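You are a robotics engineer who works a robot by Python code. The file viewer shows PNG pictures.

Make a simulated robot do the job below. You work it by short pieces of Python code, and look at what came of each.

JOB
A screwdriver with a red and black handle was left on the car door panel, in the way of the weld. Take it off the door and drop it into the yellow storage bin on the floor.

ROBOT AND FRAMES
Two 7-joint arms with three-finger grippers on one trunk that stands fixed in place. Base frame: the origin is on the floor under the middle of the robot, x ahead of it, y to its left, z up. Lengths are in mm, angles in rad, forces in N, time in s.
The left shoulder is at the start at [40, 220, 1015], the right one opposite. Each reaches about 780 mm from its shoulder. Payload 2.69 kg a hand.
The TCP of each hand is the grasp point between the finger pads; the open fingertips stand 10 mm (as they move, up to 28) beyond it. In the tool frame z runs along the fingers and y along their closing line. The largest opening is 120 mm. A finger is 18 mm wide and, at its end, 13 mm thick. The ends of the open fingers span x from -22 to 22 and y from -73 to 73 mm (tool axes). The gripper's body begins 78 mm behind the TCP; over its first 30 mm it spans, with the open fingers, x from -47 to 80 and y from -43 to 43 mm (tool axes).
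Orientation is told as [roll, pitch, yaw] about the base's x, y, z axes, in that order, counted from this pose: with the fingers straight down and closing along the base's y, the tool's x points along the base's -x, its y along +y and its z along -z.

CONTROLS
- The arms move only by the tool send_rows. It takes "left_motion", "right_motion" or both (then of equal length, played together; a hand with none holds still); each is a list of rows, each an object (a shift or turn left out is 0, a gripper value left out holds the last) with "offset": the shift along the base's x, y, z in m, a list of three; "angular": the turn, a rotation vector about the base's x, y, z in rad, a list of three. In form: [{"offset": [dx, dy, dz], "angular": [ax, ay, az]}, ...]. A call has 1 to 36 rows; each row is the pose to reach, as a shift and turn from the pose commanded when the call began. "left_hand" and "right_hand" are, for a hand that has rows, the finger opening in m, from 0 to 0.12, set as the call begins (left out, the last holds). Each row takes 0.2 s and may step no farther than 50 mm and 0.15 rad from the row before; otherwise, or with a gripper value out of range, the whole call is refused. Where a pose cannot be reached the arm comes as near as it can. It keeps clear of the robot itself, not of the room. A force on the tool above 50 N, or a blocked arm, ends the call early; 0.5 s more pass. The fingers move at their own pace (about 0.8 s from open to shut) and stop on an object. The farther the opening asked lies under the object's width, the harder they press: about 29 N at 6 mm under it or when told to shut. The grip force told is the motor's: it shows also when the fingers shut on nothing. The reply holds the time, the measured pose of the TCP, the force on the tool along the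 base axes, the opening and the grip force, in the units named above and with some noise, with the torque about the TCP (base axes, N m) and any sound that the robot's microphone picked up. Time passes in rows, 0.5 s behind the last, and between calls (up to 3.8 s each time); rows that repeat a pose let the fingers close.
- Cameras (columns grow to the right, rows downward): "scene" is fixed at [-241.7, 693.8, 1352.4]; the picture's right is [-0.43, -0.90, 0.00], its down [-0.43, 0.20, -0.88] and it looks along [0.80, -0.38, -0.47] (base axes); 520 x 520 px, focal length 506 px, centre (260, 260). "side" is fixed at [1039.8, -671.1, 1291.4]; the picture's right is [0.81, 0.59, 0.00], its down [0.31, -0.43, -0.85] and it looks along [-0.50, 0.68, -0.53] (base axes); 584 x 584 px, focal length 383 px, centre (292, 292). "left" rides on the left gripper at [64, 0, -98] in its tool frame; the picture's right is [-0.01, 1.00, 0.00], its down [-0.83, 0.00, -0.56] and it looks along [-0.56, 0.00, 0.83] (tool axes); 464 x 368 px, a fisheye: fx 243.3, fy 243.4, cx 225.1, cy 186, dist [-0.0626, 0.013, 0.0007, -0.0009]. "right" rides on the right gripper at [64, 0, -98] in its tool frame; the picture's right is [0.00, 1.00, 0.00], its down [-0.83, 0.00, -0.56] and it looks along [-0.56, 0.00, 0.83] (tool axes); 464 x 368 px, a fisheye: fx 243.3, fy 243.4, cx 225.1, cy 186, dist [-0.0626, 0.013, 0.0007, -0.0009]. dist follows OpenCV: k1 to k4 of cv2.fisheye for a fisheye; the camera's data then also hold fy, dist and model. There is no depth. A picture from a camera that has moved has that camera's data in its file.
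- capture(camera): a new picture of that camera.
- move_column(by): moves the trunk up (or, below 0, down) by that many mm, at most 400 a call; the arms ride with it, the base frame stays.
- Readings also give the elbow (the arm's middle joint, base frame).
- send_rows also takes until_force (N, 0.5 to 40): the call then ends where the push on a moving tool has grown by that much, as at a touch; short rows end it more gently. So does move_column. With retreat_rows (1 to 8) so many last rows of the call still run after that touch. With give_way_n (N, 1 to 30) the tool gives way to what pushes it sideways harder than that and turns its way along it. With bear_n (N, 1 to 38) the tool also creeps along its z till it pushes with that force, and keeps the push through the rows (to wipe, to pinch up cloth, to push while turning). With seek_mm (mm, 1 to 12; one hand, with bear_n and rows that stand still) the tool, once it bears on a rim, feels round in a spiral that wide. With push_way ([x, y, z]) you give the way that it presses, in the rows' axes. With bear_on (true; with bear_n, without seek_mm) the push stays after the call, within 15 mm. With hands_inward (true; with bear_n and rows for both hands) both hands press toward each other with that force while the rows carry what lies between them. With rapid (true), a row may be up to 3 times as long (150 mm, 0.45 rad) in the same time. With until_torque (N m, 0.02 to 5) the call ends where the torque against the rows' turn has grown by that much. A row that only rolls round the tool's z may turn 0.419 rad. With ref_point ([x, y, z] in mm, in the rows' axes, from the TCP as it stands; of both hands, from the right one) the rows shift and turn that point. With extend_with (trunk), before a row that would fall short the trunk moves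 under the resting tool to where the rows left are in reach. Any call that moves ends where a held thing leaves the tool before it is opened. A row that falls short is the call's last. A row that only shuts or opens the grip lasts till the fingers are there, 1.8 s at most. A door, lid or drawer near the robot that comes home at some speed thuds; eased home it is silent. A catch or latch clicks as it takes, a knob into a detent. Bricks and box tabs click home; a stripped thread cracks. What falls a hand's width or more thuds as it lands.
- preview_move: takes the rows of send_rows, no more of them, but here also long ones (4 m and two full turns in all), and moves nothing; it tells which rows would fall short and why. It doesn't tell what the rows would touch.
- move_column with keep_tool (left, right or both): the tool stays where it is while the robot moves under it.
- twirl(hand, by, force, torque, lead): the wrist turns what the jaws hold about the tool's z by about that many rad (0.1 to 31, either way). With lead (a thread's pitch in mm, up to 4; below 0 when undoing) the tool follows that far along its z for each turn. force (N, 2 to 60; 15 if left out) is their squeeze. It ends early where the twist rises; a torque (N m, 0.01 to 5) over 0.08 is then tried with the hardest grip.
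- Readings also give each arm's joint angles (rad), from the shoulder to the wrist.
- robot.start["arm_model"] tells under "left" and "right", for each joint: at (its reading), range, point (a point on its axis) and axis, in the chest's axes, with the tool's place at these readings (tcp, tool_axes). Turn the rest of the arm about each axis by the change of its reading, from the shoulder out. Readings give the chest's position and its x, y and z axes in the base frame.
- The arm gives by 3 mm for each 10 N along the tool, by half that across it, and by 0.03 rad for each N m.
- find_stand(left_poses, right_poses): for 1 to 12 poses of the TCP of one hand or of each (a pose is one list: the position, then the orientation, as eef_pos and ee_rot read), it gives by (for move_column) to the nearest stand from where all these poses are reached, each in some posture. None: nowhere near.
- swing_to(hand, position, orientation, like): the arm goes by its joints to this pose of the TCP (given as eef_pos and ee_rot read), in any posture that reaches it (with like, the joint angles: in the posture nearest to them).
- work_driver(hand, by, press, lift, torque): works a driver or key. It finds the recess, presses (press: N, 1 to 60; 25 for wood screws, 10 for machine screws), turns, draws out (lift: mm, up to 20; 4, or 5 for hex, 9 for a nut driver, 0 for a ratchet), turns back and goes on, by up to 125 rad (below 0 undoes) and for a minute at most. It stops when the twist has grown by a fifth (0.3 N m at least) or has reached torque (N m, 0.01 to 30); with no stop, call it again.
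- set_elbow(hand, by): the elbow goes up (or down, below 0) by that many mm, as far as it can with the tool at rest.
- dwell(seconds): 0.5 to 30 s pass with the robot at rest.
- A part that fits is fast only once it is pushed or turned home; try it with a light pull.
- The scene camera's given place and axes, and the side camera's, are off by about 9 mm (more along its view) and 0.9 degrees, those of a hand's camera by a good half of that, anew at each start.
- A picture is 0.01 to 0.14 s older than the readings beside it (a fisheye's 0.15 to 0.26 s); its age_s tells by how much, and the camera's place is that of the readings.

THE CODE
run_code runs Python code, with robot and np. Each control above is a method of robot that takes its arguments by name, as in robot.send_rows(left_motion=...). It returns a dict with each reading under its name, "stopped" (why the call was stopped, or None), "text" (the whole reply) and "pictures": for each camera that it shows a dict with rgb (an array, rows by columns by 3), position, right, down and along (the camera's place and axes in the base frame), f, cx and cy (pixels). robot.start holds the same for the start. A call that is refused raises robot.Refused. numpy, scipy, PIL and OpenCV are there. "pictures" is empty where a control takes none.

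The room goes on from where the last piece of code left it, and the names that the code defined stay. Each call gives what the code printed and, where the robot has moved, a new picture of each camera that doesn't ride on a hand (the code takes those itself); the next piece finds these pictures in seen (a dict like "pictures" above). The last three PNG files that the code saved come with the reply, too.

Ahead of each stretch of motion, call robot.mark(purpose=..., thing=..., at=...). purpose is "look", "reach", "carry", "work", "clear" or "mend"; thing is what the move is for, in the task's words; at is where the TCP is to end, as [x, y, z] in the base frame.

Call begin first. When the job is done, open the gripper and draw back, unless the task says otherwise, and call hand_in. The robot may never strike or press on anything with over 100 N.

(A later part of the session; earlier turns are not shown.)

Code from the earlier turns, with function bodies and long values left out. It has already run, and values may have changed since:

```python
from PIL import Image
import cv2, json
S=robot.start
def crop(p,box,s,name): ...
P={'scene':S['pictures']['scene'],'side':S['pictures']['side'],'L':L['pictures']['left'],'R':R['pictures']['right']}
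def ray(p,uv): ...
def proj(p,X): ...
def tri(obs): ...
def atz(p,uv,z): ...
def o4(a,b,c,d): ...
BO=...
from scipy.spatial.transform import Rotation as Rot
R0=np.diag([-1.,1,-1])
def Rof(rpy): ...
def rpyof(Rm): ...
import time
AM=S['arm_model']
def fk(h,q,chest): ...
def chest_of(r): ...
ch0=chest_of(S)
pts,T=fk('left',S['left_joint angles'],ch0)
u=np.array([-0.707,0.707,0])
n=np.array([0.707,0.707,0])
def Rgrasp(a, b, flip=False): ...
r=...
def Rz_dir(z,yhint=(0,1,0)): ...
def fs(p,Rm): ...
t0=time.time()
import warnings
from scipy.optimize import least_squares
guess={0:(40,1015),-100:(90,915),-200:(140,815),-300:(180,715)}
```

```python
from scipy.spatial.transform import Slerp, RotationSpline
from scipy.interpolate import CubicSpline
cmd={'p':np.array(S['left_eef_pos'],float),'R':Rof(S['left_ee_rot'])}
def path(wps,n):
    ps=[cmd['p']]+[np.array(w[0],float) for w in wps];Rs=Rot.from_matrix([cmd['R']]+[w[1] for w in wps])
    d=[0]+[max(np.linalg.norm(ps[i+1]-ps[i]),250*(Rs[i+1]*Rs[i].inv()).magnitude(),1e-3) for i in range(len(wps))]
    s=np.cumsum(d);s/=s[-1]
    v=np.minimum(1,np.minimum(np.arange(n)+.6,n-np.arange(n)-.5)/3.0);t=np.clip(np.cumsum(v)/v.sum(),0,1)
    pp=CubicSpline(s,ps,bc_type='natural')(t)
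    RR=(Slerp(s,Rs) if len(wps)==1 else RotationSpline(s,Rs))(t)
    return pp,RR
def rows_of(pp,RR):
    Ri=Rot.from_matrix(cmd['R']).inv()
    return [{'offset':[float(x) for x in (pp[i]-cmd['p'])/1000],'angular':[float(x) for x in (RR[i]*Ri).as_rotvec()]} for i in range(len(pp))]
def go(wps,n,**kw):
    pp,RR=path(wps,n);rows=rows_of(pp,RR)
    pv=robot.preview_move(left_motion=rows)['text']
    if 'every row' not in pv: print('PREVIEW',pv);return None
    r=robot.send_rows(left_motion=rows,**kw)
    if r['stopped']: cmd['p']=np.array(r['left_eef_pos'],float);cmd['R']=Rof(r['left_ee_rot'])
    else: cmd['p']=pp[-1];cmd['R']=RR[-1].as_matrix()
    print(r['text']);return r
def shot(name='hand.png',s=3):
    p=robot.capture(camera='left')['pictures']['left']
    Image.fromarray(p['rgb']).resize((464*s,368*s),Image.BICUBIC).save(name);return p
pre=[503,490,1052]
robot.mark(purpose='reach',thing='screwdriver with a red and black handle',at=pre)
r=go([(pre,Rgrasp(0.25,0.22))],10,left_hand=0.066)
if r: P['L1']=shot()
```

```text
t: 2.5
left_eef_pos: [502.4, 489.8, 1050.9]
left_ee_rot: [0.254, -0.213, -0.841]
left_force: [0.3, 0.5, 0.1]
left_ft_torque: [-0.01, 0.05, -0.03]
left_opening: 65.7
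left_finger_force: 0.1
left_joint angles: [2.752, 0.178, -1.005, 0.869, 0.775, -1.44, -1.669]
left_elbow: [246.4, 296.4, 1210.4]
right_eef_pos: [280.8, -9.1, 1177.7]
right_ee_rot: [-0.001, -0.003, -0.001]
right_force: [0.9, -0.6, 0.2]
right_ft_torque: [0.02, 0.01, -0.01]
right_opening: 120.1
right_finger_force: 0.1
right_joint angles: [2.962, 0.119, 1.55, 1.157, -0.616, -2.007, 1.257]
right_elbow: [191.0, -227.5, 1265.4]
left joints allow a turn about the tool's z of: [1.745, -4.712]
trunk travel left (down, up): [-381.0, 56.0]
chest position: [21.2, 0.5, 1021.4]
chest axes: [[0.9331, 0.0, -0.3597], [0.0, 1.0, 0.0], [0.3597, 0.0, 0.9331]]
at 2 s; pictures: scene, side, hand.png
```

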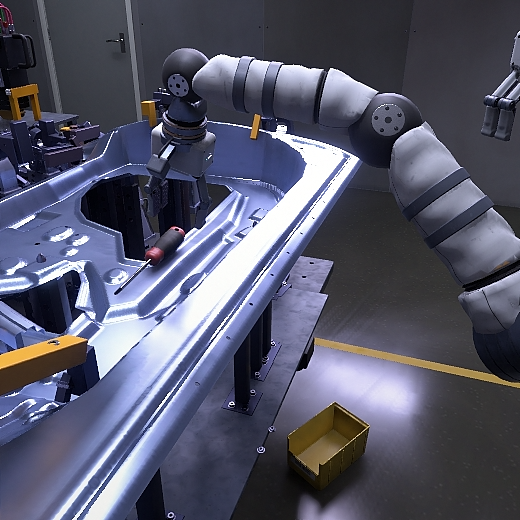

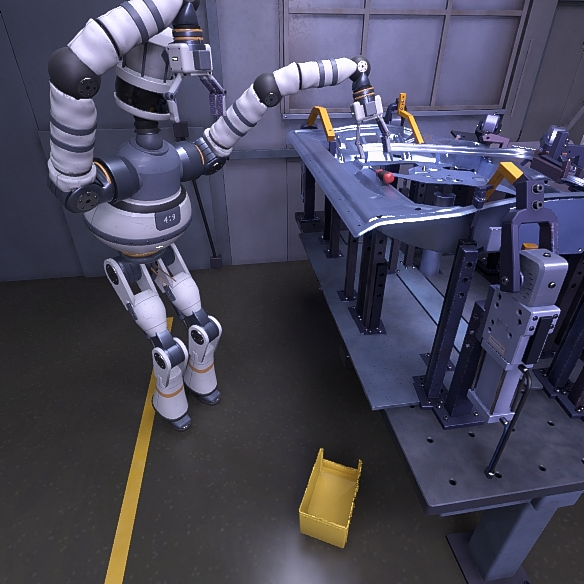

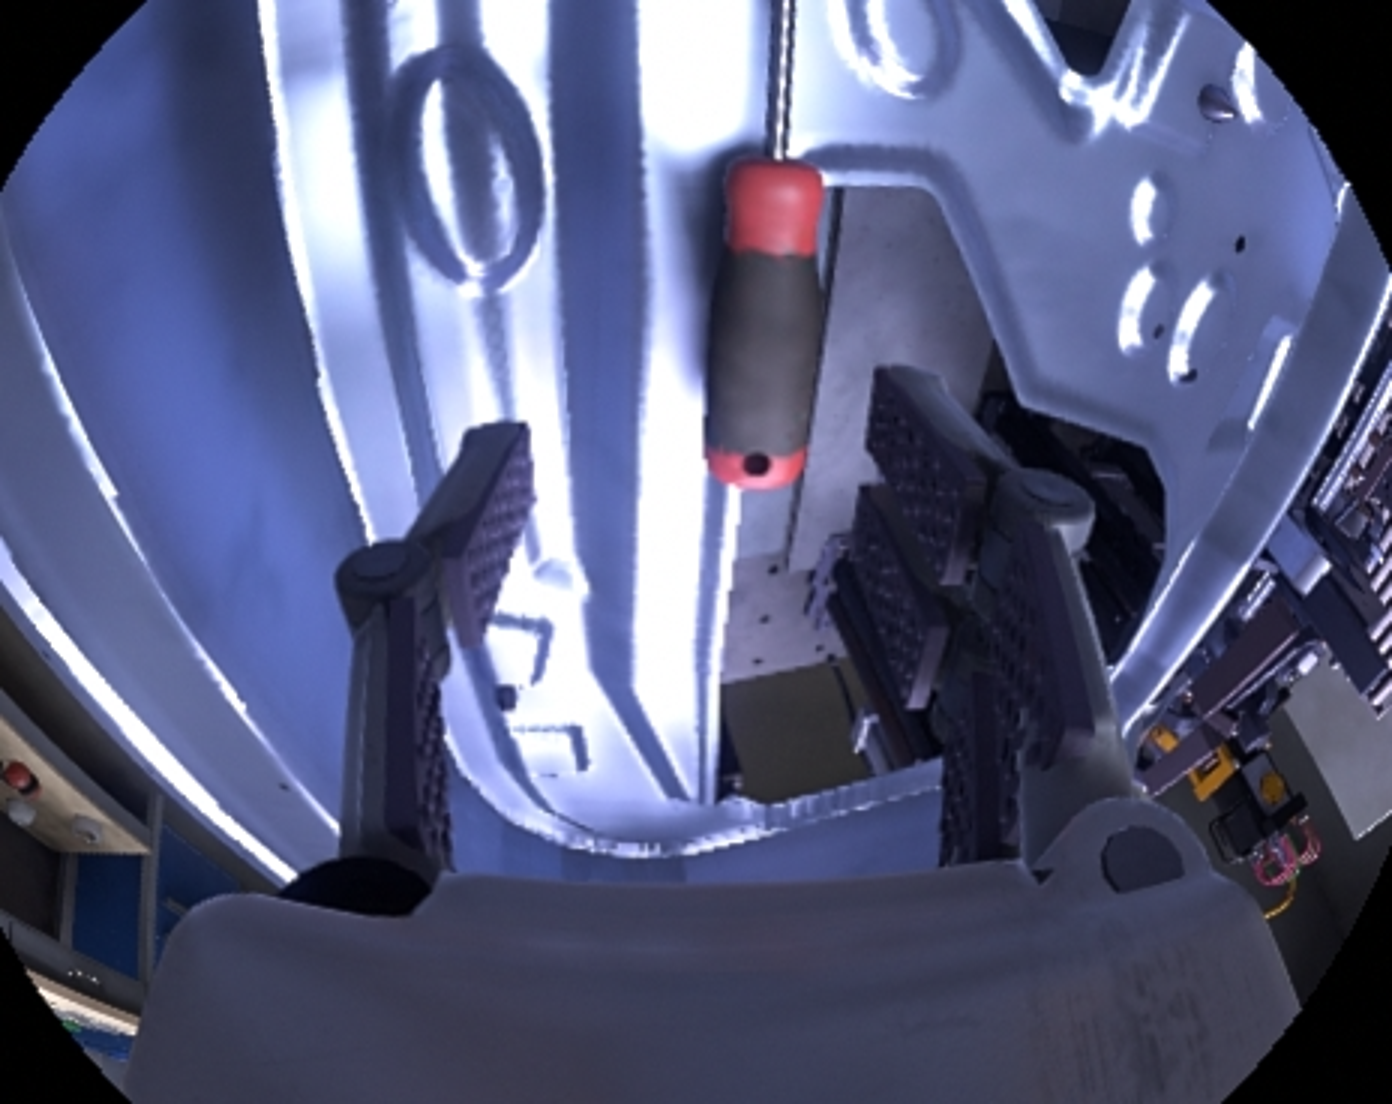

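```python
P['scene1']=seen['scene'];P['side1']=seen['side'];r1=r
crop(P['L1'],(130,30,350,250),6,'hand.png')
crop(P['scene1'],(20,150,240,310),7,'c1.png')
crop(P['L'],(160,10,464,300),5,'c2.png')
def tool(r): return np.array(r['left_eef_pos'],float),Rof(r['left_ee_rot'])
p1,T1=tool(r1)
for pt in [(9,-33,27),(-9,-33,27),(9,-46,27),(22,33,27),(4,33,27),(-4,33,27),(-22,33,27),(22,46,27)]:
    X=p1+T1@pt;print(pt,((proj(P['L1'],X)+.5-(130,30))*6).round(),((proj(P['scene1'],X)+.5-(20,150))*7).round())
print(tri([(P['L1'],(757/3-.5,463/3-.5)),(P['L'],(635/2-.5,471/2-.5))]))
print(tri([(P['L1'],(757/3-.5,463/3-.5)),(P['scene'],(90+521/6-.5,190+238/6-.5))]))
```

```text
(9, -33, 27) [239. 700.] [1208.  522.]
(-9, -33, 27) [259. 861.] [1244.  479.]
(9, -46, 27) [113. 705.] [1258.  542.]
(22, 33, 27) [938. 574.] [928. 451.]
(4, 33, 27) [920. 746.] [969. 409.]
(-4, 33, 27) [911. 817.] [986. 391.]
(-22, 33, 27) [891. 965.] [1025.  351.]
(22, 46, 27) [1068.  581.] [879. 431.]
(array([569.5, 484.5, 968.7]), [array([-1.1, -1.5]), array([-0.1,  1. ])])
(array([570.1, 481. , 970.2]), [array([-3. ,  2.4]), array([-1.9,  0.4])])
at 2 s; pictures: hand.png, c1.png, c2.png
```

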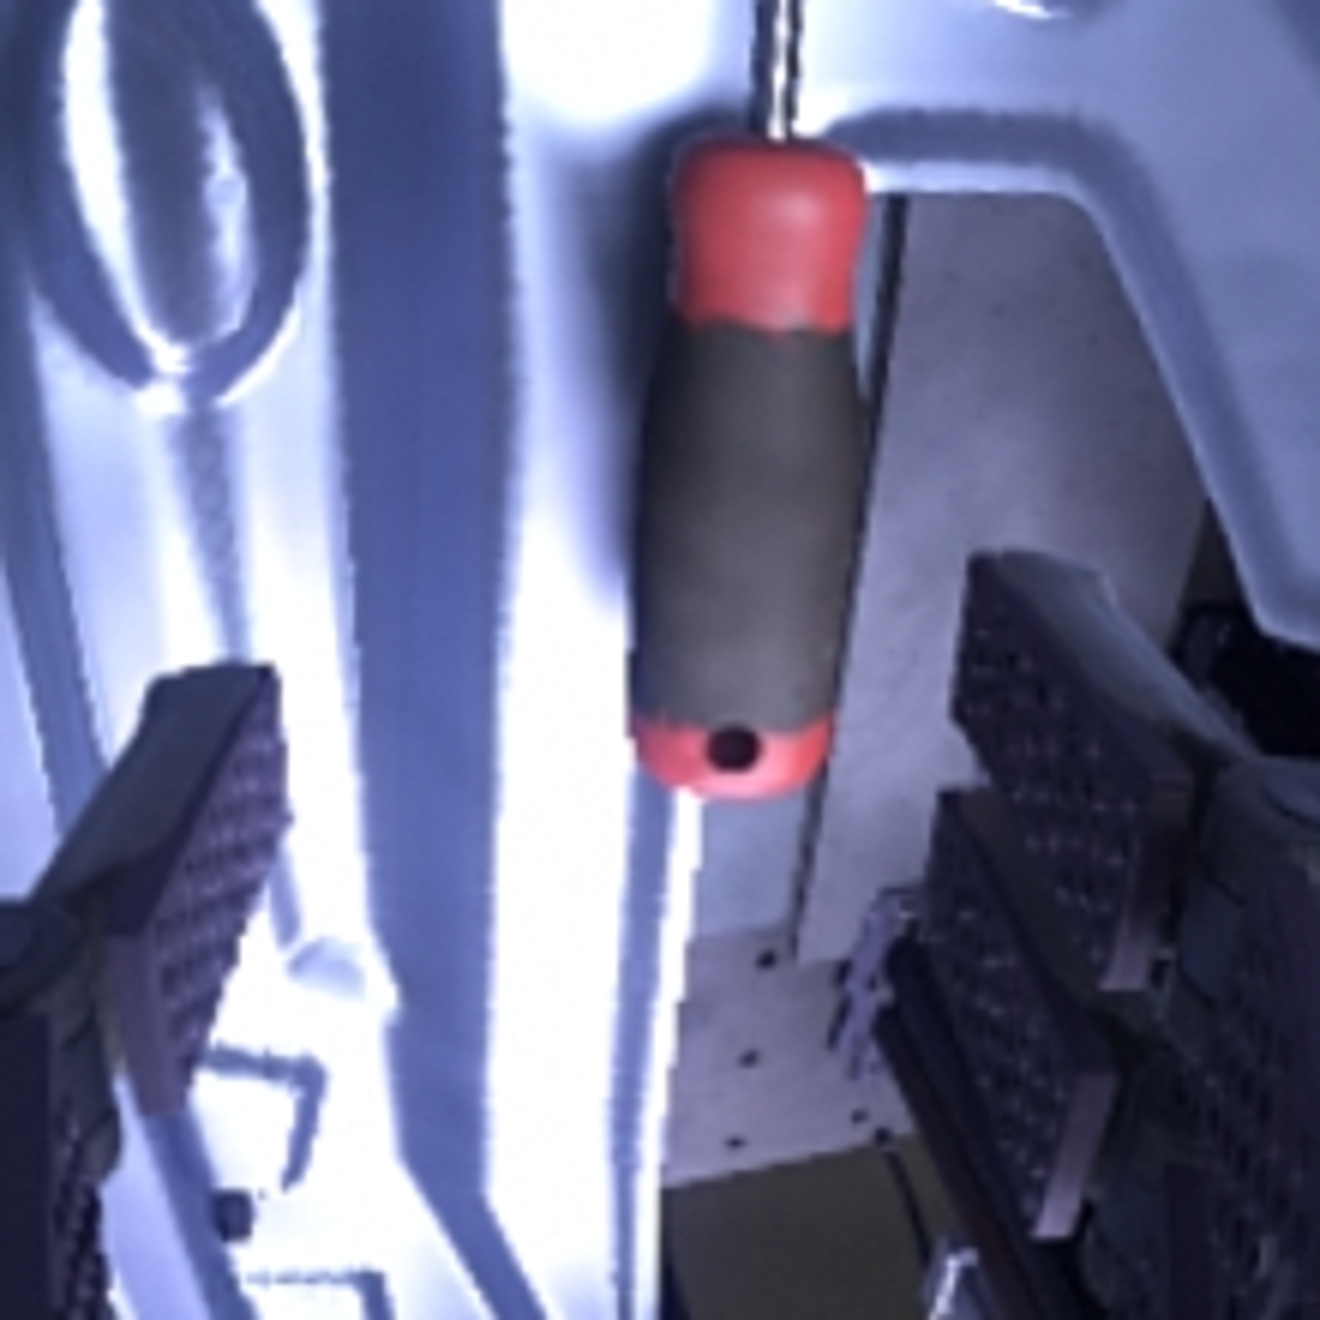

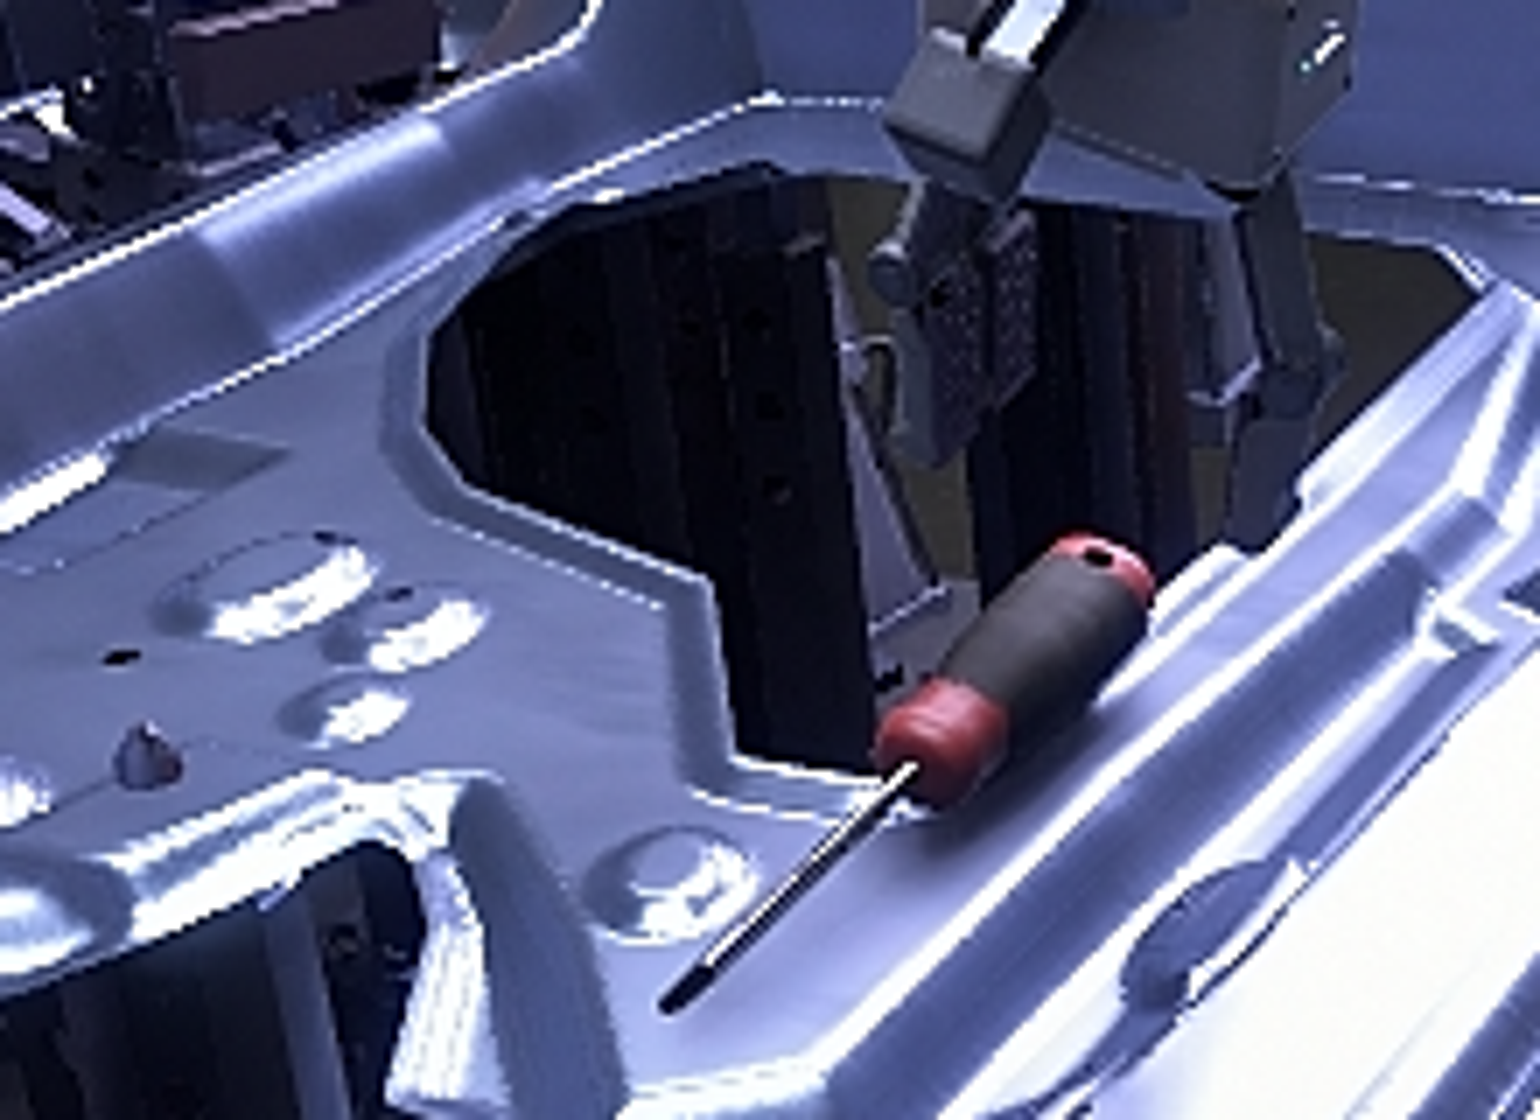

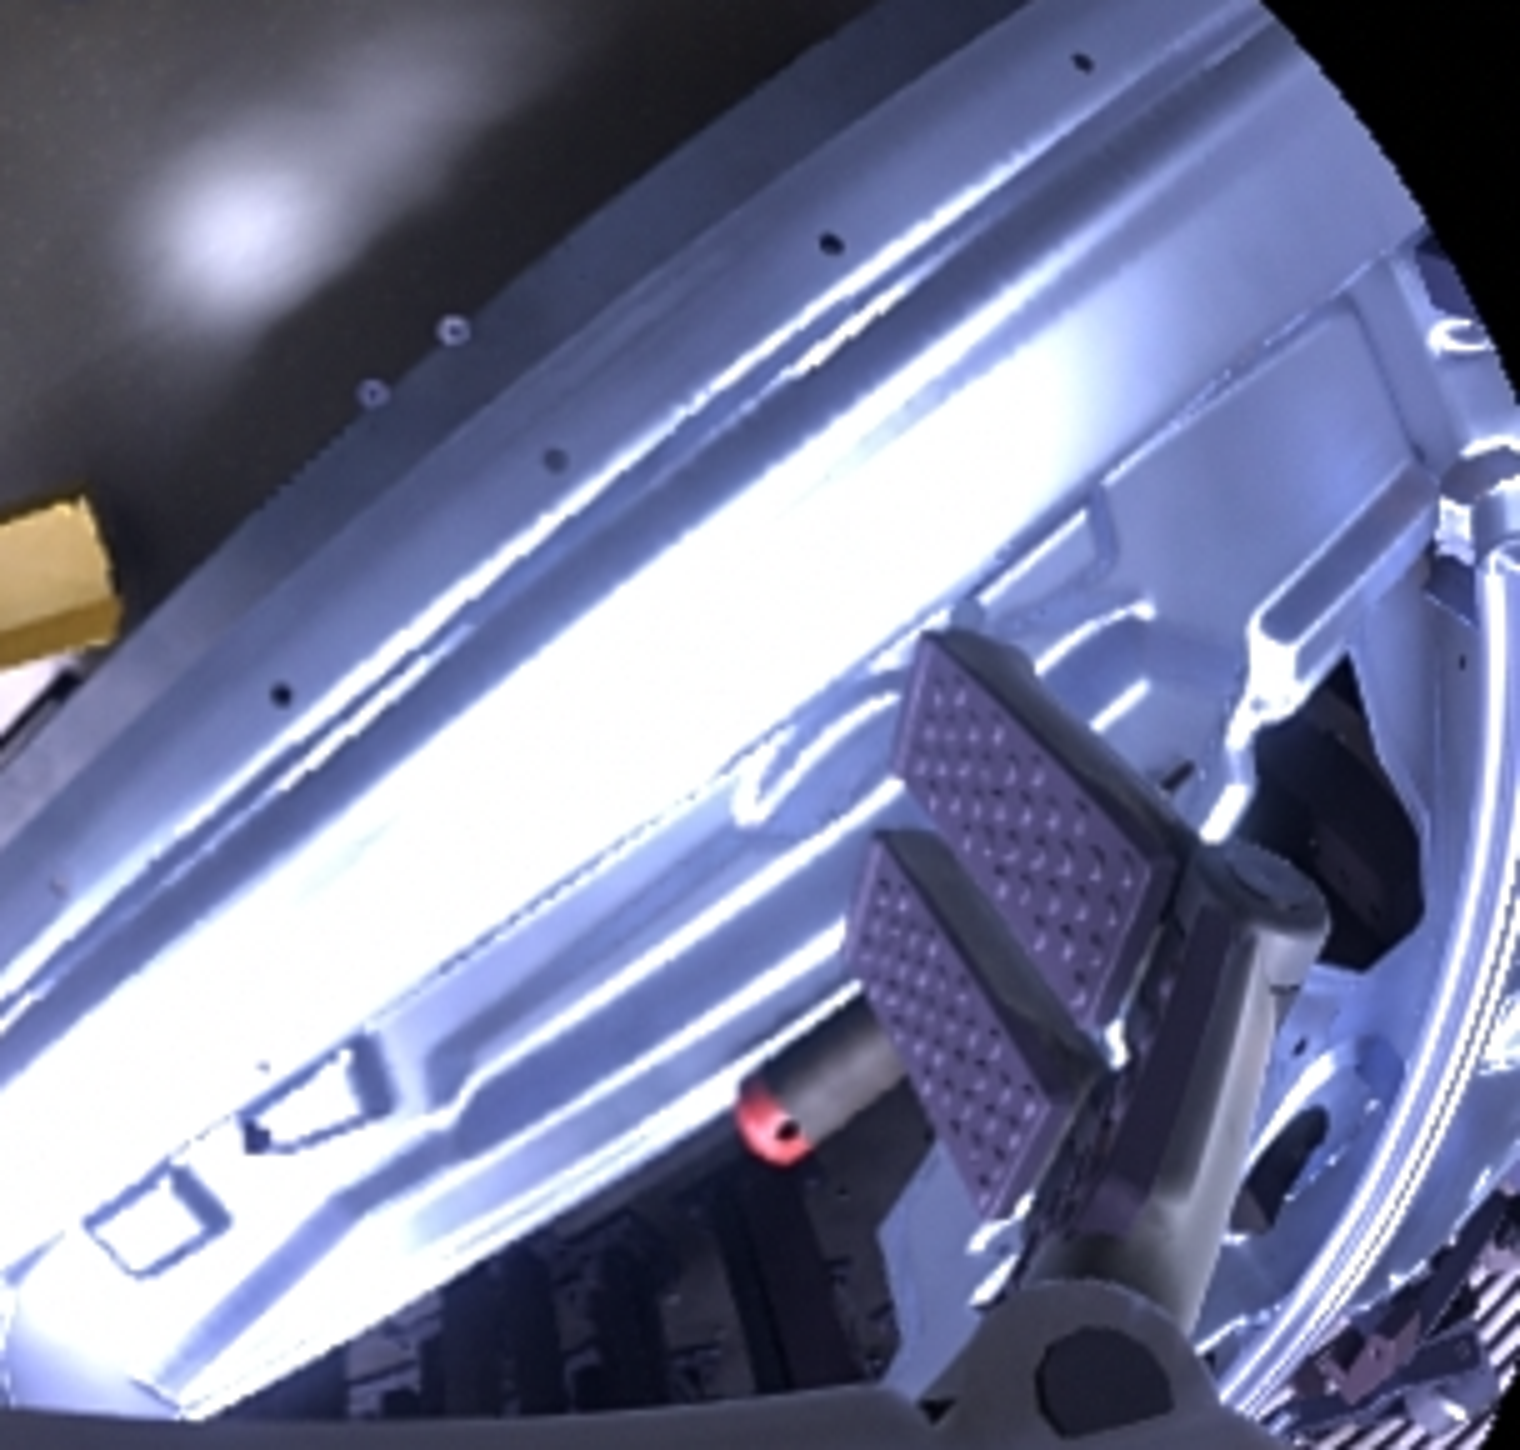

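```python
def c(x,y,s,ox=0,oy=0): return np.array([ox+x/s-.5,oy+y/s-.5])
l1=lambda x,y:('L1',c(x,y,6,130,30)); l13=lambda x,y:('L1',c(x,y,3)); l0=lambda x,y:('L',c(x,y,5,160,10)); l02=lambda x,y:('L',c(x,y,2))
s7=lambda x,y:('scene',c(x,y,7,20,150)); s25=lambda x,y:('scene',c(x,y,2.5)); d25=lambda x,y:('side',c(x,y,2.5)); r2=lambda x,y:('R',c(x-928,y,2))
for o in [l0(57,886),l0(281,694),l0(555,460),l0(831,243),l0(1082,62),s25(753,583),s25(720,632),s25(680,687),s25(627,760),s25(571,844),s25(493,960)]:
    print(o[0],atz(P[o[0]],o[1],997).round())
```

```text
L [450. 266. 997.]
L [400. 322. 997.]
L [347. 378. 997.]
L [294. 434. 997.]
L [236. 496. 997.]
scene [413. 311. 997.]
scene [360. 364. 997.]
scene [310. 416. 997.]
scene [255. 474. 997.]
scene [201. 526. 997.]
scene [143. 584. 997.]
at 2 s; pictures: none, as the robot has not moved
```

```python
PT={'hole':[l1(733,748),s7(1099,556),l0(787,1129)],
'h1':[l13(1240,244),s7(121,657),l0(1299,1047)],'h2':[l13(1159,331),s7(399,594)],'h3':[l13(1190,376),s7(324,538)],
'k1':[l1(1262,622),s7(712,578)],'k2':[l1(1075,197),s7(736,754)],'tip':[s7(662,1010),l0(1192,765)],
'b1':[l0(372,393),s25(680,1073),r2(1598,237)],'b2':[l0(453,330),s25(652,1124),r2(1624,219)],
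'd1':[l0(281,694),s25(753,583)],'d2':[l0(555,460),s25(720,632)],'d3':[l0(831,243),s25(680,687)],'d4':[l0(1082,62),s25(627,760)],'d0':[l0(57,886),s25(783,546)],
'dc':[s25(907,402),d25(890,594),r2(1336,609)],'pc':[s25(820,738),d25(931,1021),r2(1362,428)],
'butt':[('side',c(470,382,8,330,130)),r2(1758,476),l0(776,1122)],
}
for i,o in enumerate(BO): PT['bin%d'%i]=[(k,np.array(uv)) for k,(p,uv) in zip(['scene','side','L','R'],o)]
p0,T0=tool(S);pr=np.array(S['right_eef_pos']);Tr=Rof(S['right_ee_rot'])
FT=[(p1,T1,(9,-33),1,l1(274,664)),(p1,T1,(-9,-33),1,l1(291,822)),(p1,T1,(22,33),1,l1(970,553)),(p1,T1,(4,33),1,l1(951,715)),(p1,T1,(-4,33),1,l1(941,790)),
(p0,T0,(22,60),0,l0(922,631)),(p0,T0,(4,60),0,l0(889,768)),(p0,T0,(-4,60),0,l0(875,830)),(p0,T0,(-22,60),0,l0(840,950)),(p0,T0,(9,-60),0,l02(250,308)),(p0,T0,(-9,-60),0,l02(262,360)),
(pr,Tr,(22,60),0,r2(1593,283)),(pr,Tr,(4,60),0,r2(1581,340)),(pr,Tr,(-4,60),0,r2(1574,366)),(pr,Tr,(9,-60),0,r2(1140,323)),(pr,Tr,(-9,-60),0,r2(1152,375)),
(p1,T1,(22,33),1,s7(938,468)),(p1,T1,(9,-33),1,s7(1226,542))]
CI={'scene':0,'side':1,'L':2,'L1':2,'R':3}
def adj(p,d):
    A=np.column_stack([p['right'],p['down'],p['along']]);B=A@Rot.from_rotvec(d[3:]).as_matrix()
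    q=dict(p);q['position']=np.array(p['position'])+A@d[:3];q['right'],q['down'],q['along']=B.T;return q
def BA():
    names=list(PT);X0=np.array([tri([(P[k],uv) for k,uv in PT[nm]])[0] for nm in names])
    sg=np.array([[5,5,8,.009,.009,.009]]*2+[[3,3,4,.005,.005,.005]]*2)
    def res(x):
        D=x[:24].reshape(4,6)*sg;e=x[24:26];X=x[26:].reshape(-1,3);Q={k:adj(P[k],D[i]) for k,i in CI.items()}
        o=[x[:24],(e-[10,27])/1.5]
        for nm,Xi in zip(names,X):
            for k,uv in PT[nm]: o.append((proj(Q[k],Xi)-uv)/0.6)
        for p,T,xy,ei,(k,uv) in FT: o.append((proj(Q[k],p+T@[*xy,e[ei]])-uv)/1.0)
        return np.concatenate(o)
    f=least_squares(res,np.r_[np.zeros(24),10,27,X0.ravel()],loss='soft_l1',f_scale=1.5)
    D=f.x[:24].reshape(4,6)*sg;X=dict(zip(names,f.x[26:].reshape(-1,3)));Q={k:adj(P[k],D[i]) for k,i in CI.items()}
    sd=np.sqrt(np.diag(np.linalg.inv(f.jac.T@f.jac)))[26:].reshape(-1,3)
    np.set_printoptions(suppress=True,linewidth=170)
    print(D.round(3),f.x[24:26])
    for nm,s in zip(names,sd): print(nm,X[nm].round(1),s.round(1),[(proj(Q[k],X[nm])-uv).round(1).tolist() for k,uv in PT[nm]])
    print(f.fun[-2*len(FT):].round(1))
    return D,X,Q
D,X,Q=BA()
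```

```text
[[ -8.043   3.161 -17.139   0.008   0.01   -0.005]
 [  0.652  -1.053  -3.166   0.008  -0.002   0.003]
 [ -4.666   2.285  -4.753  -0.008   0.004  -0.012]
 [  6.252   0.309   1.494   0.003  -0.001  -0.007]] [ 9.78761848 27.52606183]
hole [564.4 481.1 977.6] [1.6 0.8 2. ] [[-0.0, 0.7], [-0.4, 0.8], [0.3, -0.4]]
h1 [679.7 713.1 946. ] [8.6 1.9 3.5] [[0.3, -4.1], [0.2, -0.1], [-35.0, 33.5]]
h2 [689.5 642.  946.9] [3.8 1.6 2.8] [[-0.3, -0.1], [-0.2, -0.3]]
h3 [741.5 655.3 944.5] [4.6 1.7 3. ] [[-0.0, -0.0], [-0.0, -0.0]]
k1 [657.3 563.5 949.9] [4.2 1.  3.2] [[-0.1, -0.0], [-0.1, -0.1]]
k2 [551.7 579.5 948.6] [1.9 0.9 2.4] [[0.1, -0.0], [0.2, 0.1]]
tip [436.5 620.9 949.2] [1.7 1.4 2. ] [[0.0, 0.0], [0.0, 0.0]]
b1 [419.4 351.4 563.1] [2.3 1.9 3.5] [[0.1, 0.0], [0.0, -0.0], [-0.1, -0.0]]
b2 [381.1 395.4 563.7] [2.3 1.9 3.4] [[0.1, 0.2], [0.0, -0.0], [-0.0, -0.2]]
d1 [ 398.1  317.9 1010.1] [1.3 0.7 2.1] [[0.1, 0.1], [0.3, 0.1]]
d2 [ 345.5  371.7 1009.9] [0.9 0.7 1.9] [[-0.1, -0.1], [-0.1, -0.1]]
d3 [ 293.7  425.  1010.6] [0.9 0.9 1.8] [[-0.1, -0.1], [-0.1, -0.1]]
d4 [ 237.7  483.3 1010.7] [1.1 1.2 1.7] [[-0.1, -0.1], [-0.2, -0.1]]
d0 [ 449.6  263.7 1006.9] [2.1 1.2 2.4] [[0.2, 0.2], [0.4, 0.1]]
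dc [738.6 -51.4 995.8] [3.6 2.2 2.3] [[0.1, -0.6], [-0.0, 0.2], [0.2, -0.3]]
pc [818.  -37.3 561.9] [4.1 2.9 4.4] [[0.1, 0.3], [0.4, -0.3], [-0.5, -0.1]]
butt [572.3 481.5 967.7] [3.7 2.6 3.6] [[-0.0, -0.2], [-0.3, -0.3], [0.1, 0.2]]
bin0 [ 679.2 -145.8  114.2] [4.5 4.  7.5] [[-0.3, -0.3], [-0.3, 0.1], [-0.1, -0.6], [0.2, 0.1]]
bin1 [ 818.4 -104.2  113.7] [5.  4.  7.7] [[0.2, 0.1], [-0.1, -0.0], [0.4, 0.3], [-0.0, 0.3]]
bin2 [750.6 118.1 117.2] [4.8 3.5 7.7] [[0.0, -0.6], [0.2, 0.1], [1.0, -1.0], [-0.5, -0.4]]
bin3 [613.7  81.6 112.5] [4.4 3.5 7.5] [[0.1, 0.7], [-0.1, -0.1], [-1.3, 0.8], [0.7, 0.6]]
[ 3.4  0.5  2.8  0.3 -0.2  0.7 -0.5  1.1 -0.5  0.1  0.1 -1.9  0.2 -0.4 -0.1 -0.8 -0.  -0.2 -1.2 -0.7 -1.2  0.7  0.3 -1.2 -0.3  0.8  0.2  0.3 -0.4 -0.5  0.6  0.9  0.8
  0.5 -1.3  0.1]
at 2 s; pictures: none, as the robot has not moved
```

```python
PT['h1']=PT['h1'][:2]
PT['m1']=[l1(487,1190),s25(571,550),l0(365,1212)]
D,X,Q=BA()
# silhouette pairs in L1: centre ray and angular radius
def pair(a,b):
    o,d1=ray(Q[a[0]],a[1]);_,d2=ray(Q[b[0]],b[1]);m=d1+d2;m/=np.linalg.norm(m);return o,m,np.arccos(d1@d2)/2
prs=[pair(l1(673,185),l1(866,192)),pair(l1(678,305),l1(852,313)),pair(l1(637,490),l1(869,503)),pair(l1(631,600),l1(852,612)),pair(l1(632,715),l1(835,725))]
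N=np.cross(prs[0][1],prs[-1][1]);N/=np.linalg.norm(N);o1=prs[0][0]
print('plane normal',N,'tip off plane',(X['tip']-o1)@N,'hole',(X['hole']-o1)@N)
def onplane(o,d): return o+d*((o1-o)@N)/(d@N)
root=onplane(*ray(Q['scene'],s7(914,768)[1]));print('root',root)
oL,mL,aL=pair(l0(770,1056),l0(838,1120));A=onplane(oL,mL);print('L section',A,np.linalg.norm(A-oL)*np.sin(aL))
oL,mL,aL=pair(s7(1030,562),s7(1146,632));A2=onplane(oL,mL);print('scene section',A2,np.linalg.norm(A2-oL)*np.sin(aL))
for zc in (960,964,968):
  print(zc)
  for o,m,a in prs:
    t=(zc-o[2])/m[2];print((o+t*m).round(1),round(2*t*np.sin(a),1))
  print('ends',atz(Q['L1'],l1(735,800)[1],zc).round(1),atz(Q['L1'],l1(775,138)[1],zc+6).round(1))
```

```text
[[ -7.22    3.548 -17.185   0.009   0.009  -0.005]
 [  0.922  -1.16   -3.691   0.007  -0.002   0.002]
 [ -4.703   2.139  -4.448  -0.009   0.005  -0.013]
 [  6.233   0.123   1.63    0.003  -0.001  -0.007]] [ 9.95071318 27.56210154]
hole [564.1 481.3 977.9] [1.5 0.8 1.9] [[-0.1, 0.6], [-0.4, 0.7], [0.3, -0.3]]
h1 [691.2 713.9 941.5] [3.2 1.9 2.5] [[-0.2, -0.1], [-0.1, -0.3]]
h2 [689.3 642.2 946.9] [3.7 1.5 2.7] [[-0.2, -0.0], [-0.1, -0.2]]
h3 [741.3 655.6 944.5] [4.5 1.7 2.9] [[0.1, 0.0], [0.0, 0.1]]
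k1 [657.1 563.6 949.9] [4.1 1.  3.1] [[-0.1, -0.0], [-0.1, -0.0]]
k2 [551.7 579.4 948.4] [1.8 0.9 2.4] [[0.2, -0.0], [0.3, 0.1]]
tip [436.1 621.  949.3] [1.7 1.4 2. ] [[0.0, 0.0], [0.0, 0.0]]
b1 [419.8 351.5 562.8] [2.3 1.9 3.4] [[0.1, -0.0], [0.0, -0.0], [-0.1, -0.0]]
b2 [381.5 395.5 563.5] [2.2 1.9 3.4] [[0.1, 0.2], [0.0, -0.0], [-0.0, -0.2]]
d1 [ 398.2  318.1 1010.1] [1.3 0.7 2. ] [[0.1, 0.1], [0.2, 0.1]]
d2 [ 345.6  371.6 1009.8] [0.9 0.7 1.9] [[-0.1, -0.1], [-0.2, -0.1]]
d3 [ 293.7  424.9 1010.5] [0.9 0.9 1.8] [[-0.1, -0.1], [-0.2, -0.1]]
d4 [ 237.7  483.  1010.5] [1.1 1.2 1.7] [[-0.1, -0.1], [-0.1, -0.1]]
d0 [ 449.7  264.  1006.9] [2.  1.2 2.4] [[0.2, 0.1], [0.3, 0.1]]
dc [739.2 -51.3 995.7] [3.5 2.1 2.2] [[0.0, -0.6], [-0.0, 0.2], [0.2, -0.4]]
pc [819.1 -37.1 561.5] [3.9 2.9 4.3] [[0.1, 0.3], [0.4, -0.3], [-0.5, -0.1]]
butt [572.7 482.2 967.2] [3.6 2.5 3.6] [[-0.0, -0.2], [-0.3, -0.4], [0.1, 0.2]]
bin0 [ 680.7 -145.7  113.5] [4.2 4.  7.3] [[-0.3, -0.3], [-0.3, 0.1], [-0.1, -0.7], [0.3, 0.1]]
bin1 [ 820. -104.  113.] [4.7 4.  7.5] [[0.2, 0.1], [-0.1, -0.0], [0.3, 0.2], [0.0, 0.3]]
bin2 [752.  118.4 116.4] [4.6 3.5 7.4] [[-0.0, -0.6], [0.2, 0.1], [0.9, -1.0], [-0.5, -0.4]]
bin3 [615.   81.7 111.7] [4.2 3.5 7.3] [[0.1, 0.7], [-0.1, -0.1], [-1.4, 0.8], [0.7, 0.7]]
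m1 [651.6 344.1 939.4] [1.9 1.3 2. ] [[-0.2, -0.7], [0.4, -0.0], [0.1, 2.0]]
[ 3.2  0.4  2.6  0.3 -0.1  0.7 -0.5  1.2 -0.5  0.2  0.2 -1.8  0.2 -0.3 -0.1 -0.7 -0.1 -0.1 -1.4 -1.  -1.5  0.5  0.3 -1.1 -0.3  0.8  0.2  0.3 -0.4 -0.5  0.6  0.9  0.8
  0.5 -1.2  0.1]
plane normal [-0.64676102 -0.66845396 -0.36724583] tip off plane -0.3179125513856217 hole -0.24845592811127176
root [509.01302178 545.30147042 957.73948825]
L section [562.442057   491.76947273 961.08291221] 16.726938424285887
scene section [569.26160534 482.63674205 965.69614891] 17.44141749784526
960
[510.2 542.9 960. ] 25.1
[523.5 530.5 960. ] 23.5
[545.3 509.5 960. ] 33.8
[558.9 495.5 960. ] 33.8
[575.2 480.  960. ] 33.0
ends [589.  468.7 960. ] [502.5 547.6 966. ]
964
[508.2 542.7 964. ] 24.5
[521.1 530.6 964. ] 23.0
[542.4 510.1 964. ] 33.0
[555.8 496.4 964. ] 33.1
[571.7 481.2 964. ] 32.3
ends [585.2 470.2 964. ] [500.6 547.3 970. ]
968
[506.2 542.4 968. ] 23.9
[518.8 530.6 968. ] 22.5
[539.6 510.6 968. ] 32.2
[552.6 497.2 968. ] 32.3
[568.2 482.4 968. ] 31.5
ends [581.4 471.6 968. ] [498.6 546.9 974. ]
at 2 s; pictures: none, as the robot has not moved
```

```python
def tq(*o): return tri([(Q[k],uv) for k,uv in o])
print('band near edge',tq(l1(400,1160),l0(333,1195)),tq(l1(400,1160),s7(1502,535)))
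print('band far edge',tq(l1(487,1190),s7(1465,492)))
print('notch',tq(l1(385,1020),l0(440,1130),s7(1430,590)))
print('oval end',tq(l1(160,400),l0(748,820),s7(1300,865)))
for o in [l1(508,600),l1(525,450),l1(355,600),l1(640,790),l1(703,810)]:
    p=atz(Q['L1'],o[1],945);print(p.round(1),'n from axis',((p-[551,501.5,945])@n).round(1))
ax=X['tip']-np.array([573.5,480.6,963]);print(ax/np.linalg.norm(ax))
u=np.array([ax[0],ax[1],0]);u/=np.linalg.norm(u);n=np.array([u[1],-u[0],0])
H=np.array([550.5,503,961.7])
def tcp_for(a,b,clear,op=46):
    T=Rgrasp(a,b)
    low=min((T@[x,y,27.8])[2] for x in (-9,9) for y in (-op/2,-op/2-12))
    s=(945.3+clear-low-H[2])/(-T[2,2])
    return H-s*T[:,2],T,27.8-s
for a in (0.05,0.1,0.14,0.18,0.22):
  for b in (0.1,0.2,0.3):
    p,T,past=tcp_for(a,b,1.0,34);pp,RR=path([(p,T)],6)
    print(a,b,p.round(1),'past',past.round(1),'wrist',np.linalg.norm(p-220.4*T[:,2]-[40,220.7,1014.5]).round(),robot.preview_move(left_motion=rows_of(pp,RR))['text'][:200])
print([(e,np.linalg.norm(np.subtract(*fk('left',[0,0,0,e,0,0,0],ch0)[0][[5,1]])).round(1)) for e in (0.035,0.2,0.3,0.4,0.5,0.6,0.869)])
```

```text
band near edge (array([639.1, 331.7, 931.4]), [array([1.4, 2.1]), array([ 0.1, -1.9])]) (array([629.8, 339.3, 934. ]), [array([ 0.3, -1. ]), array([ 0.4, -0.6])])
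band far edge (array([655.8, 341. , 936.9]), [array([ 0.1, -0.3]), array([ 0.1, -0.2])])
notch (array([602.8, 371.4, 932.1]), [array([2.5, 2.1]), array([ 0.9, -1.8]), array([1.2, 0.1])])
oval end (array([477. , 459.7, 927.8]), [array([-0.3, -1.1]), array([-0.5,  0.2]), array([-0.2, -0.3])])
[538.2 469.2 945. ] n from axis -31.9
[521.5 490.1 945. ] n from axis -28.9
[518.4 455.1 945. ] n from axis -55.8
[586.1 454.3 945. ] n from axis -8.6
[600.  457.9 945. ] n from axis 3.8
[-0.69780997  0.71288804 -0.06965551]
0.05 0.1 [549.  503.5 976.3] past 13.1 wrist 594.0 left hand would fall short: row 4, 5, 6 (row 4: the arm is stretched; short by 24.0 mm and 0.07 rad; no clear posture reaches the last pose from here; it does with the tool turned by [0.367, -0.367, 0
0.05 0.2 [547.8 504.7 976.7] past 12.4 wrist 589.0 left hand would fall short: row 4, 5, 6 (row 4: the arm is stretched; short by 19.0 mm and 0.052 rad; no clear posture reaches the last pose from here; it does with the tool turned by [0.349, -0.367, 
0.05 0.3 [546.7 505.8 976.9] past 11.8 wrist 584.0 left hand would fall short: row 4, 5, 6 (row 4: the arm is stretched; short by 12.0 mm and 0.035 rad; no clear posture reaches the last pose from here; it does with the tool turned by [0.349, -0.367, 
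0.1 0.1 [548.2 503.  977.6] past 11.7 wrist 584.0 left hand would fall short: row 4, 5, 6 (row 4: the arm is stretched; short by 13.0 mm and 0.035 rad; no clear posture reaches the last pose from here; it does with the tool turned by [0.367, -0.384, 
0.1 0.2 [547.  504.2 978.1] past 11.0 wrist 578.0 left hand would fall short: row 4, 5, 6 (row 4: the arm is stretched; short by 7.0 mm and 0.017 rad; no clear posture reaches the last pose from here; it does with the tool turned by [0.175, -0.192, 0
0.1 0.3 [545.7 505.5 978.3] past 10.4 wrist 573.0 left hand would fall short: row 5, 6 (row 5: the arm is stretched; short by 12.0 mm and 0.017 rad; no clear posture reaches the last pose from here; it does with the tool turned by [0.175, -0.192, 0.0
0.14 0.1 [547.6 502.6 978.6] past 10.6 wrist 575.0 left hand would fall short: row 5, 6 (row 5: the arm is stretched; short by 14.0 mm and 0.035 rad; no clear posture reaches the last pose from here; it does with the tool turned by [0.175, -0.192, 0.0
0.14 0.2 [546.3 503.8 979.1] past 9.9 wrist 569.0 left hand would fall short: row 6 (row 6: the arm is stretched; short by 6.0 mm and 0.017 rad; no clear posture reaches the last pose from here; it does with the tool turned by [0.175, -0.192, 0.052] 
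0.14 0.3 [544.9 505.2 979.3] past 9.2 wrist 564.0 every row is in reach
0.18 0.1 [546.9 502.  979.6] past 9.5 wrist 566.0 every row is in reach
0.18 0.2 [545.5 503.4 980.1] past 8.8 wrist 560.0 every row is in reach
0.18 0.3 [544.  504.8 980.2] past 8.1 wrist 556.0 every row is in reach
0.22 0.1 [546.1 501.4 980.5] past 8.4 wrist 557.0 every row is in reach
0.22 0.2 [544.6 502.8 981. ] past 7.7 wrist 551.0 every row is in reach
0.22 0.3 [543.1 504.4 981.1] past 6.9 wrist 547.0 every row is in reach
[(0.035, np.float64(560.9)), (0.2, np.float64(562.9)), (0.3, np.float64(562.2)), (0.4, np.float64(560.1)), (0.5, np.float64(556.6)), (0.6, np.float64(551.8)), (0.869, np.float64(531.9))]
at 2 s; pictures: scene, side
```

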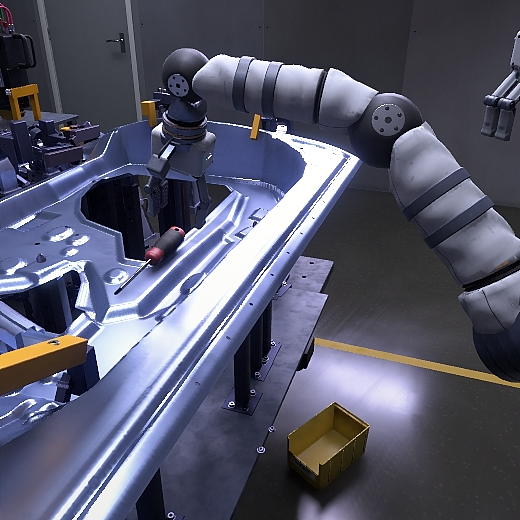

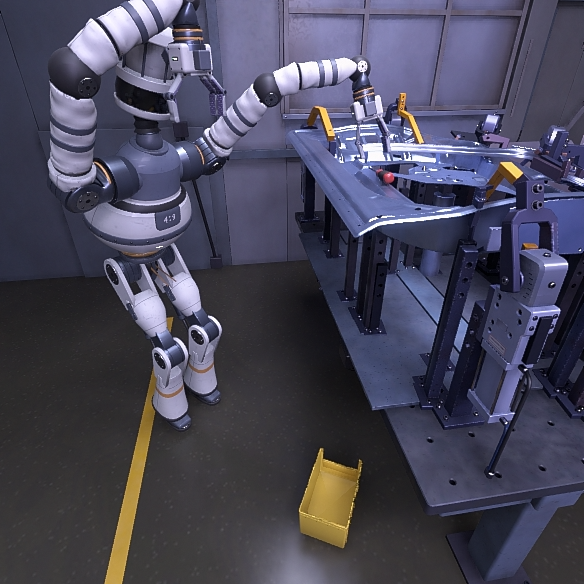

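```python
G,TG,past=tcp_for(0.215,0.17,0.0,34);print(G,past)
Tm=Rgrasp(0.24,0.18);M=H-Tm[:,2]*43
robot.mark(purpose='reach',thing='screwdriver with a red and black handle',at=[float(x) for x in G])
r=go([(M,Tm)],5,left_hand=0.056)
if r:
    r2_=r;P['L2']=shot();Q['L2']=adj(P['L2'],D[2])
    im=cv2.resize(P['L2']['rgb'],None,fx=4,fy=4,interpolation=cv2.INTER_CUBIC)
    p,T=tool(r)
    for Xp,col in [(H,(0,255,0)),(X['hole'],(0,255,0)),(root,(0,255,0)),(X['k1'],(0,255,0)),(X['k2'],(0,255,0))]+[(p+T@[x,0,43],(255,255,0)) for x in (-30,-15,0,15,30)]:
        cv2.circle(im,tuple(int(v) for v in (proj(Q['L2'],Xp)+.5)*4),4,col,-1)
    Image.fromarray(im[:1100,400:1700]).save('hand.png')
```

```text
[545.46667644 502.509327   979.74308671] 9.06158800411956
t: 3.8
left_eef_pos: [537.7, 500.4, 1001.5]
left_ee_rot: [0.242, -0.175, -0.836]
left_force: [0.3, 0.9, 0.3]
left_ft_torque: [-0.01, -0.01, 0.04]
left_opening: 56.2
left_finger_force: 0.0
left_joint angles: [2.576, 0.269, -0.951, 0.654, 0.778, -1.424, -1.585]
left_elbow: [268.4, 320.0, 1164.1]
right_eef_pos: [280.9, -9.0, 1177.7]
right_ee_rot: [-0.001, -0.003, -0.001]
right_force: [0.1, 0.1, 0.5]
right_ft_torque: [0.03, 0.01, 0.02]
right_opening: 120.1
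right_finger_force: 0.0
right_joint angles: [2.962, 0.119, 1.55, 1.157, -0.616, -2.007, 1.257]
right_elbow: [191.0, -227.5, 1265.4]
left joints allow a turn about the tool's z of: [1.571, -4.712]
trunk travel left (down, up): [-381.0, 56.0]
chest position: [21.2, 0.6, 1021.4]
chest axes: [[0.933, 0.0, -0.3598], [0.0, 1.0, -0.0001], [0.3598, 0.0001, 0.933]]
at 4 s; pictures: scene, side, hand.png
```

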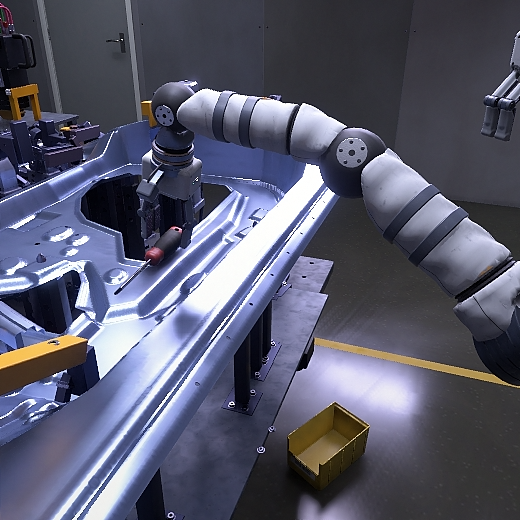

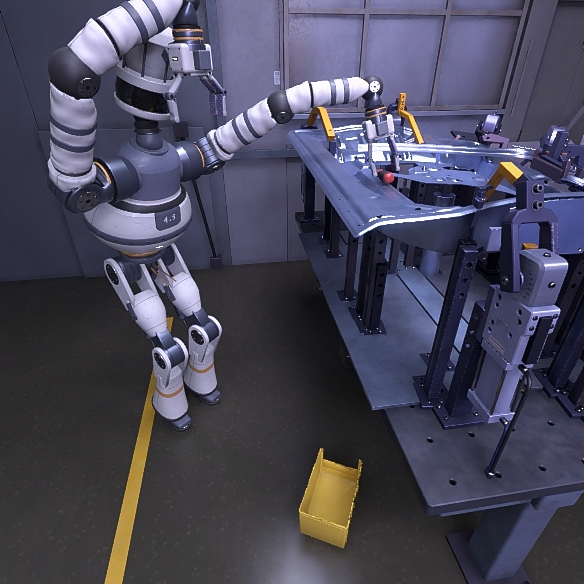

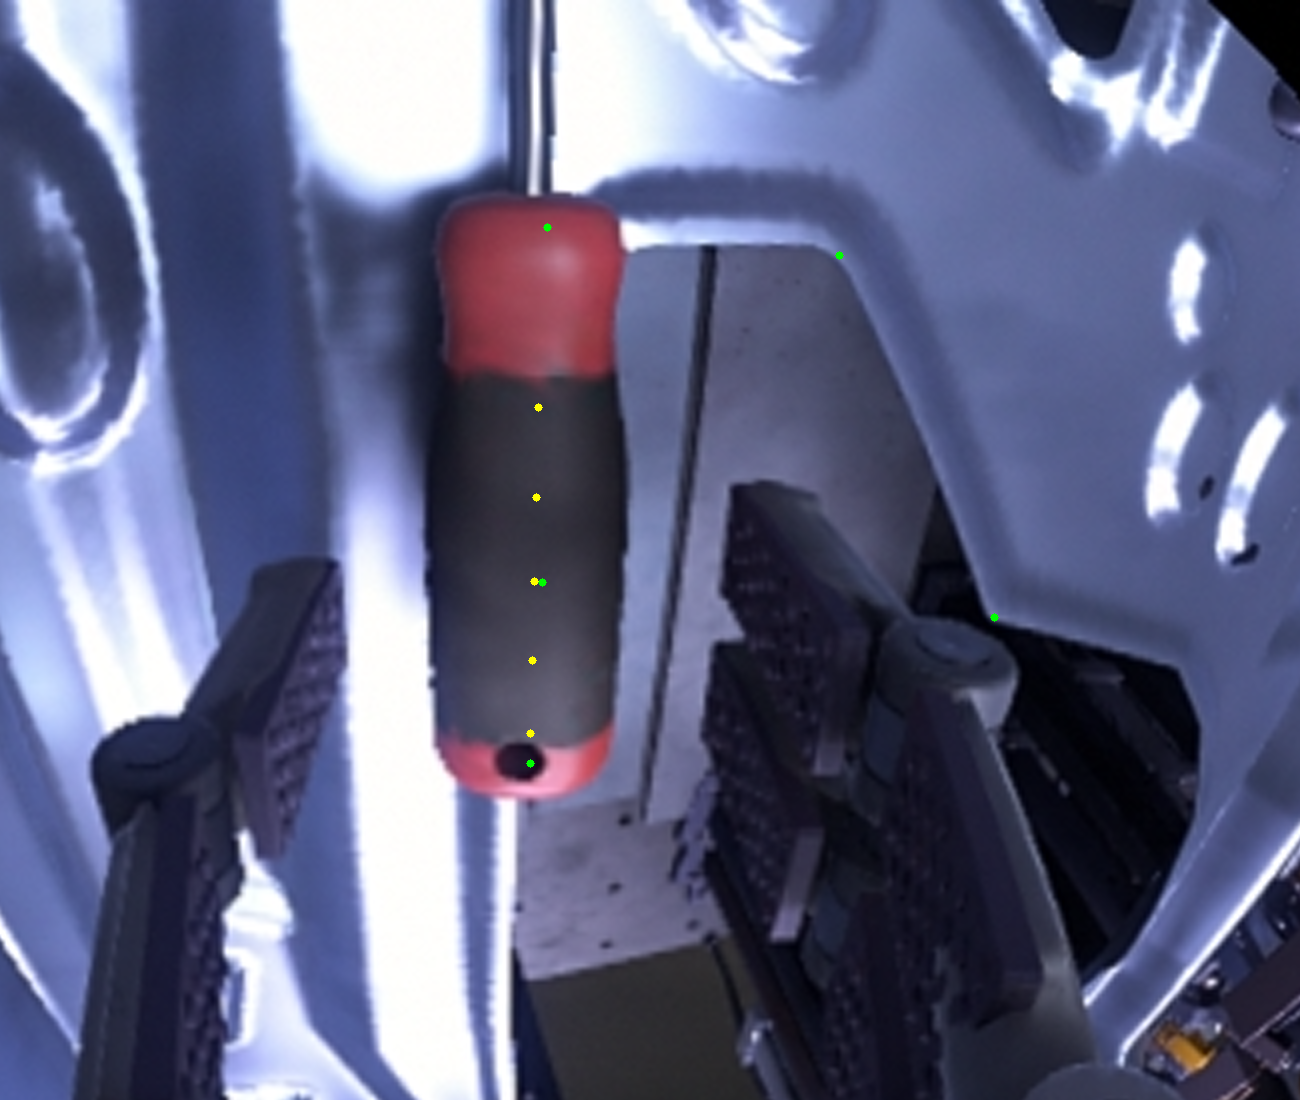

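```python
G2=G+TG@[0,-1.0,1.5]
robot.mark(purpose='reach',thing='screwdriver with a red and black handle',at=[float(x) for x in G2])
r=go([(G2,TG)],5,until_force=3)
if r:
    r3=r;P['L3']=shot();Q['L3']=adj(P['L3'],D[2]);p,T=tool(r);print(G2,T.T@(H-p))
```

```text
t: 5.7
left_eef_pos: [543.5, 500.9, 979.9]
left_ee_rot: [0.22, -0.166, -0.834]
left_force: [0.6, -0.4, -0.1]
left_ft_torque: [-0.02, 0.0, 0.01]
left_opening: 56.2
left_finger_force: 0.3
left_joint angles: [2.517, 0.3, -0.929, 0.593, 0.777, -1.429, -1.562]
left_elbow: [279.2, 328.6, 1145.3]
right_eef_pos: [280.8, -9.2, 1177.7]
right_ee_rot: [-0.001, -0.003, -0.001]
right_force: [0.1, 1.1, -0.3]
right_ft_torque: [-0.04, 0.0, -0.03]
right_opening: 120.1
right_finger_force: 0.0
right_joint angles: [2.962, 0.119, 1.55, 1.157, -0.616, -2.007, 1.257]
right_elbow: [191.0, -227.5, 1265.4]
left joints allow a turn about the tool's z of: [1.571, -4.538]
trunk travel left (down, up): [-381.0, 57.0]
chest position: [21.2, 0.5, 1021.4]
chest axes: [[0.933, 0.0, -0.3598], [0.0, 1.0, 0.0], [0.3598, 0.0, 0.933]]
stopped in row 5 (left hand): the force on the tool changed by as much as was asked; the commanded pose now lies on the row's line, as far along as the tool got
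[545.17142077 501.86520133 978.08539971] [-0.09749908  2.40573527 19.46414477]
at 6 s; pictures: scene, side, hand.png
```

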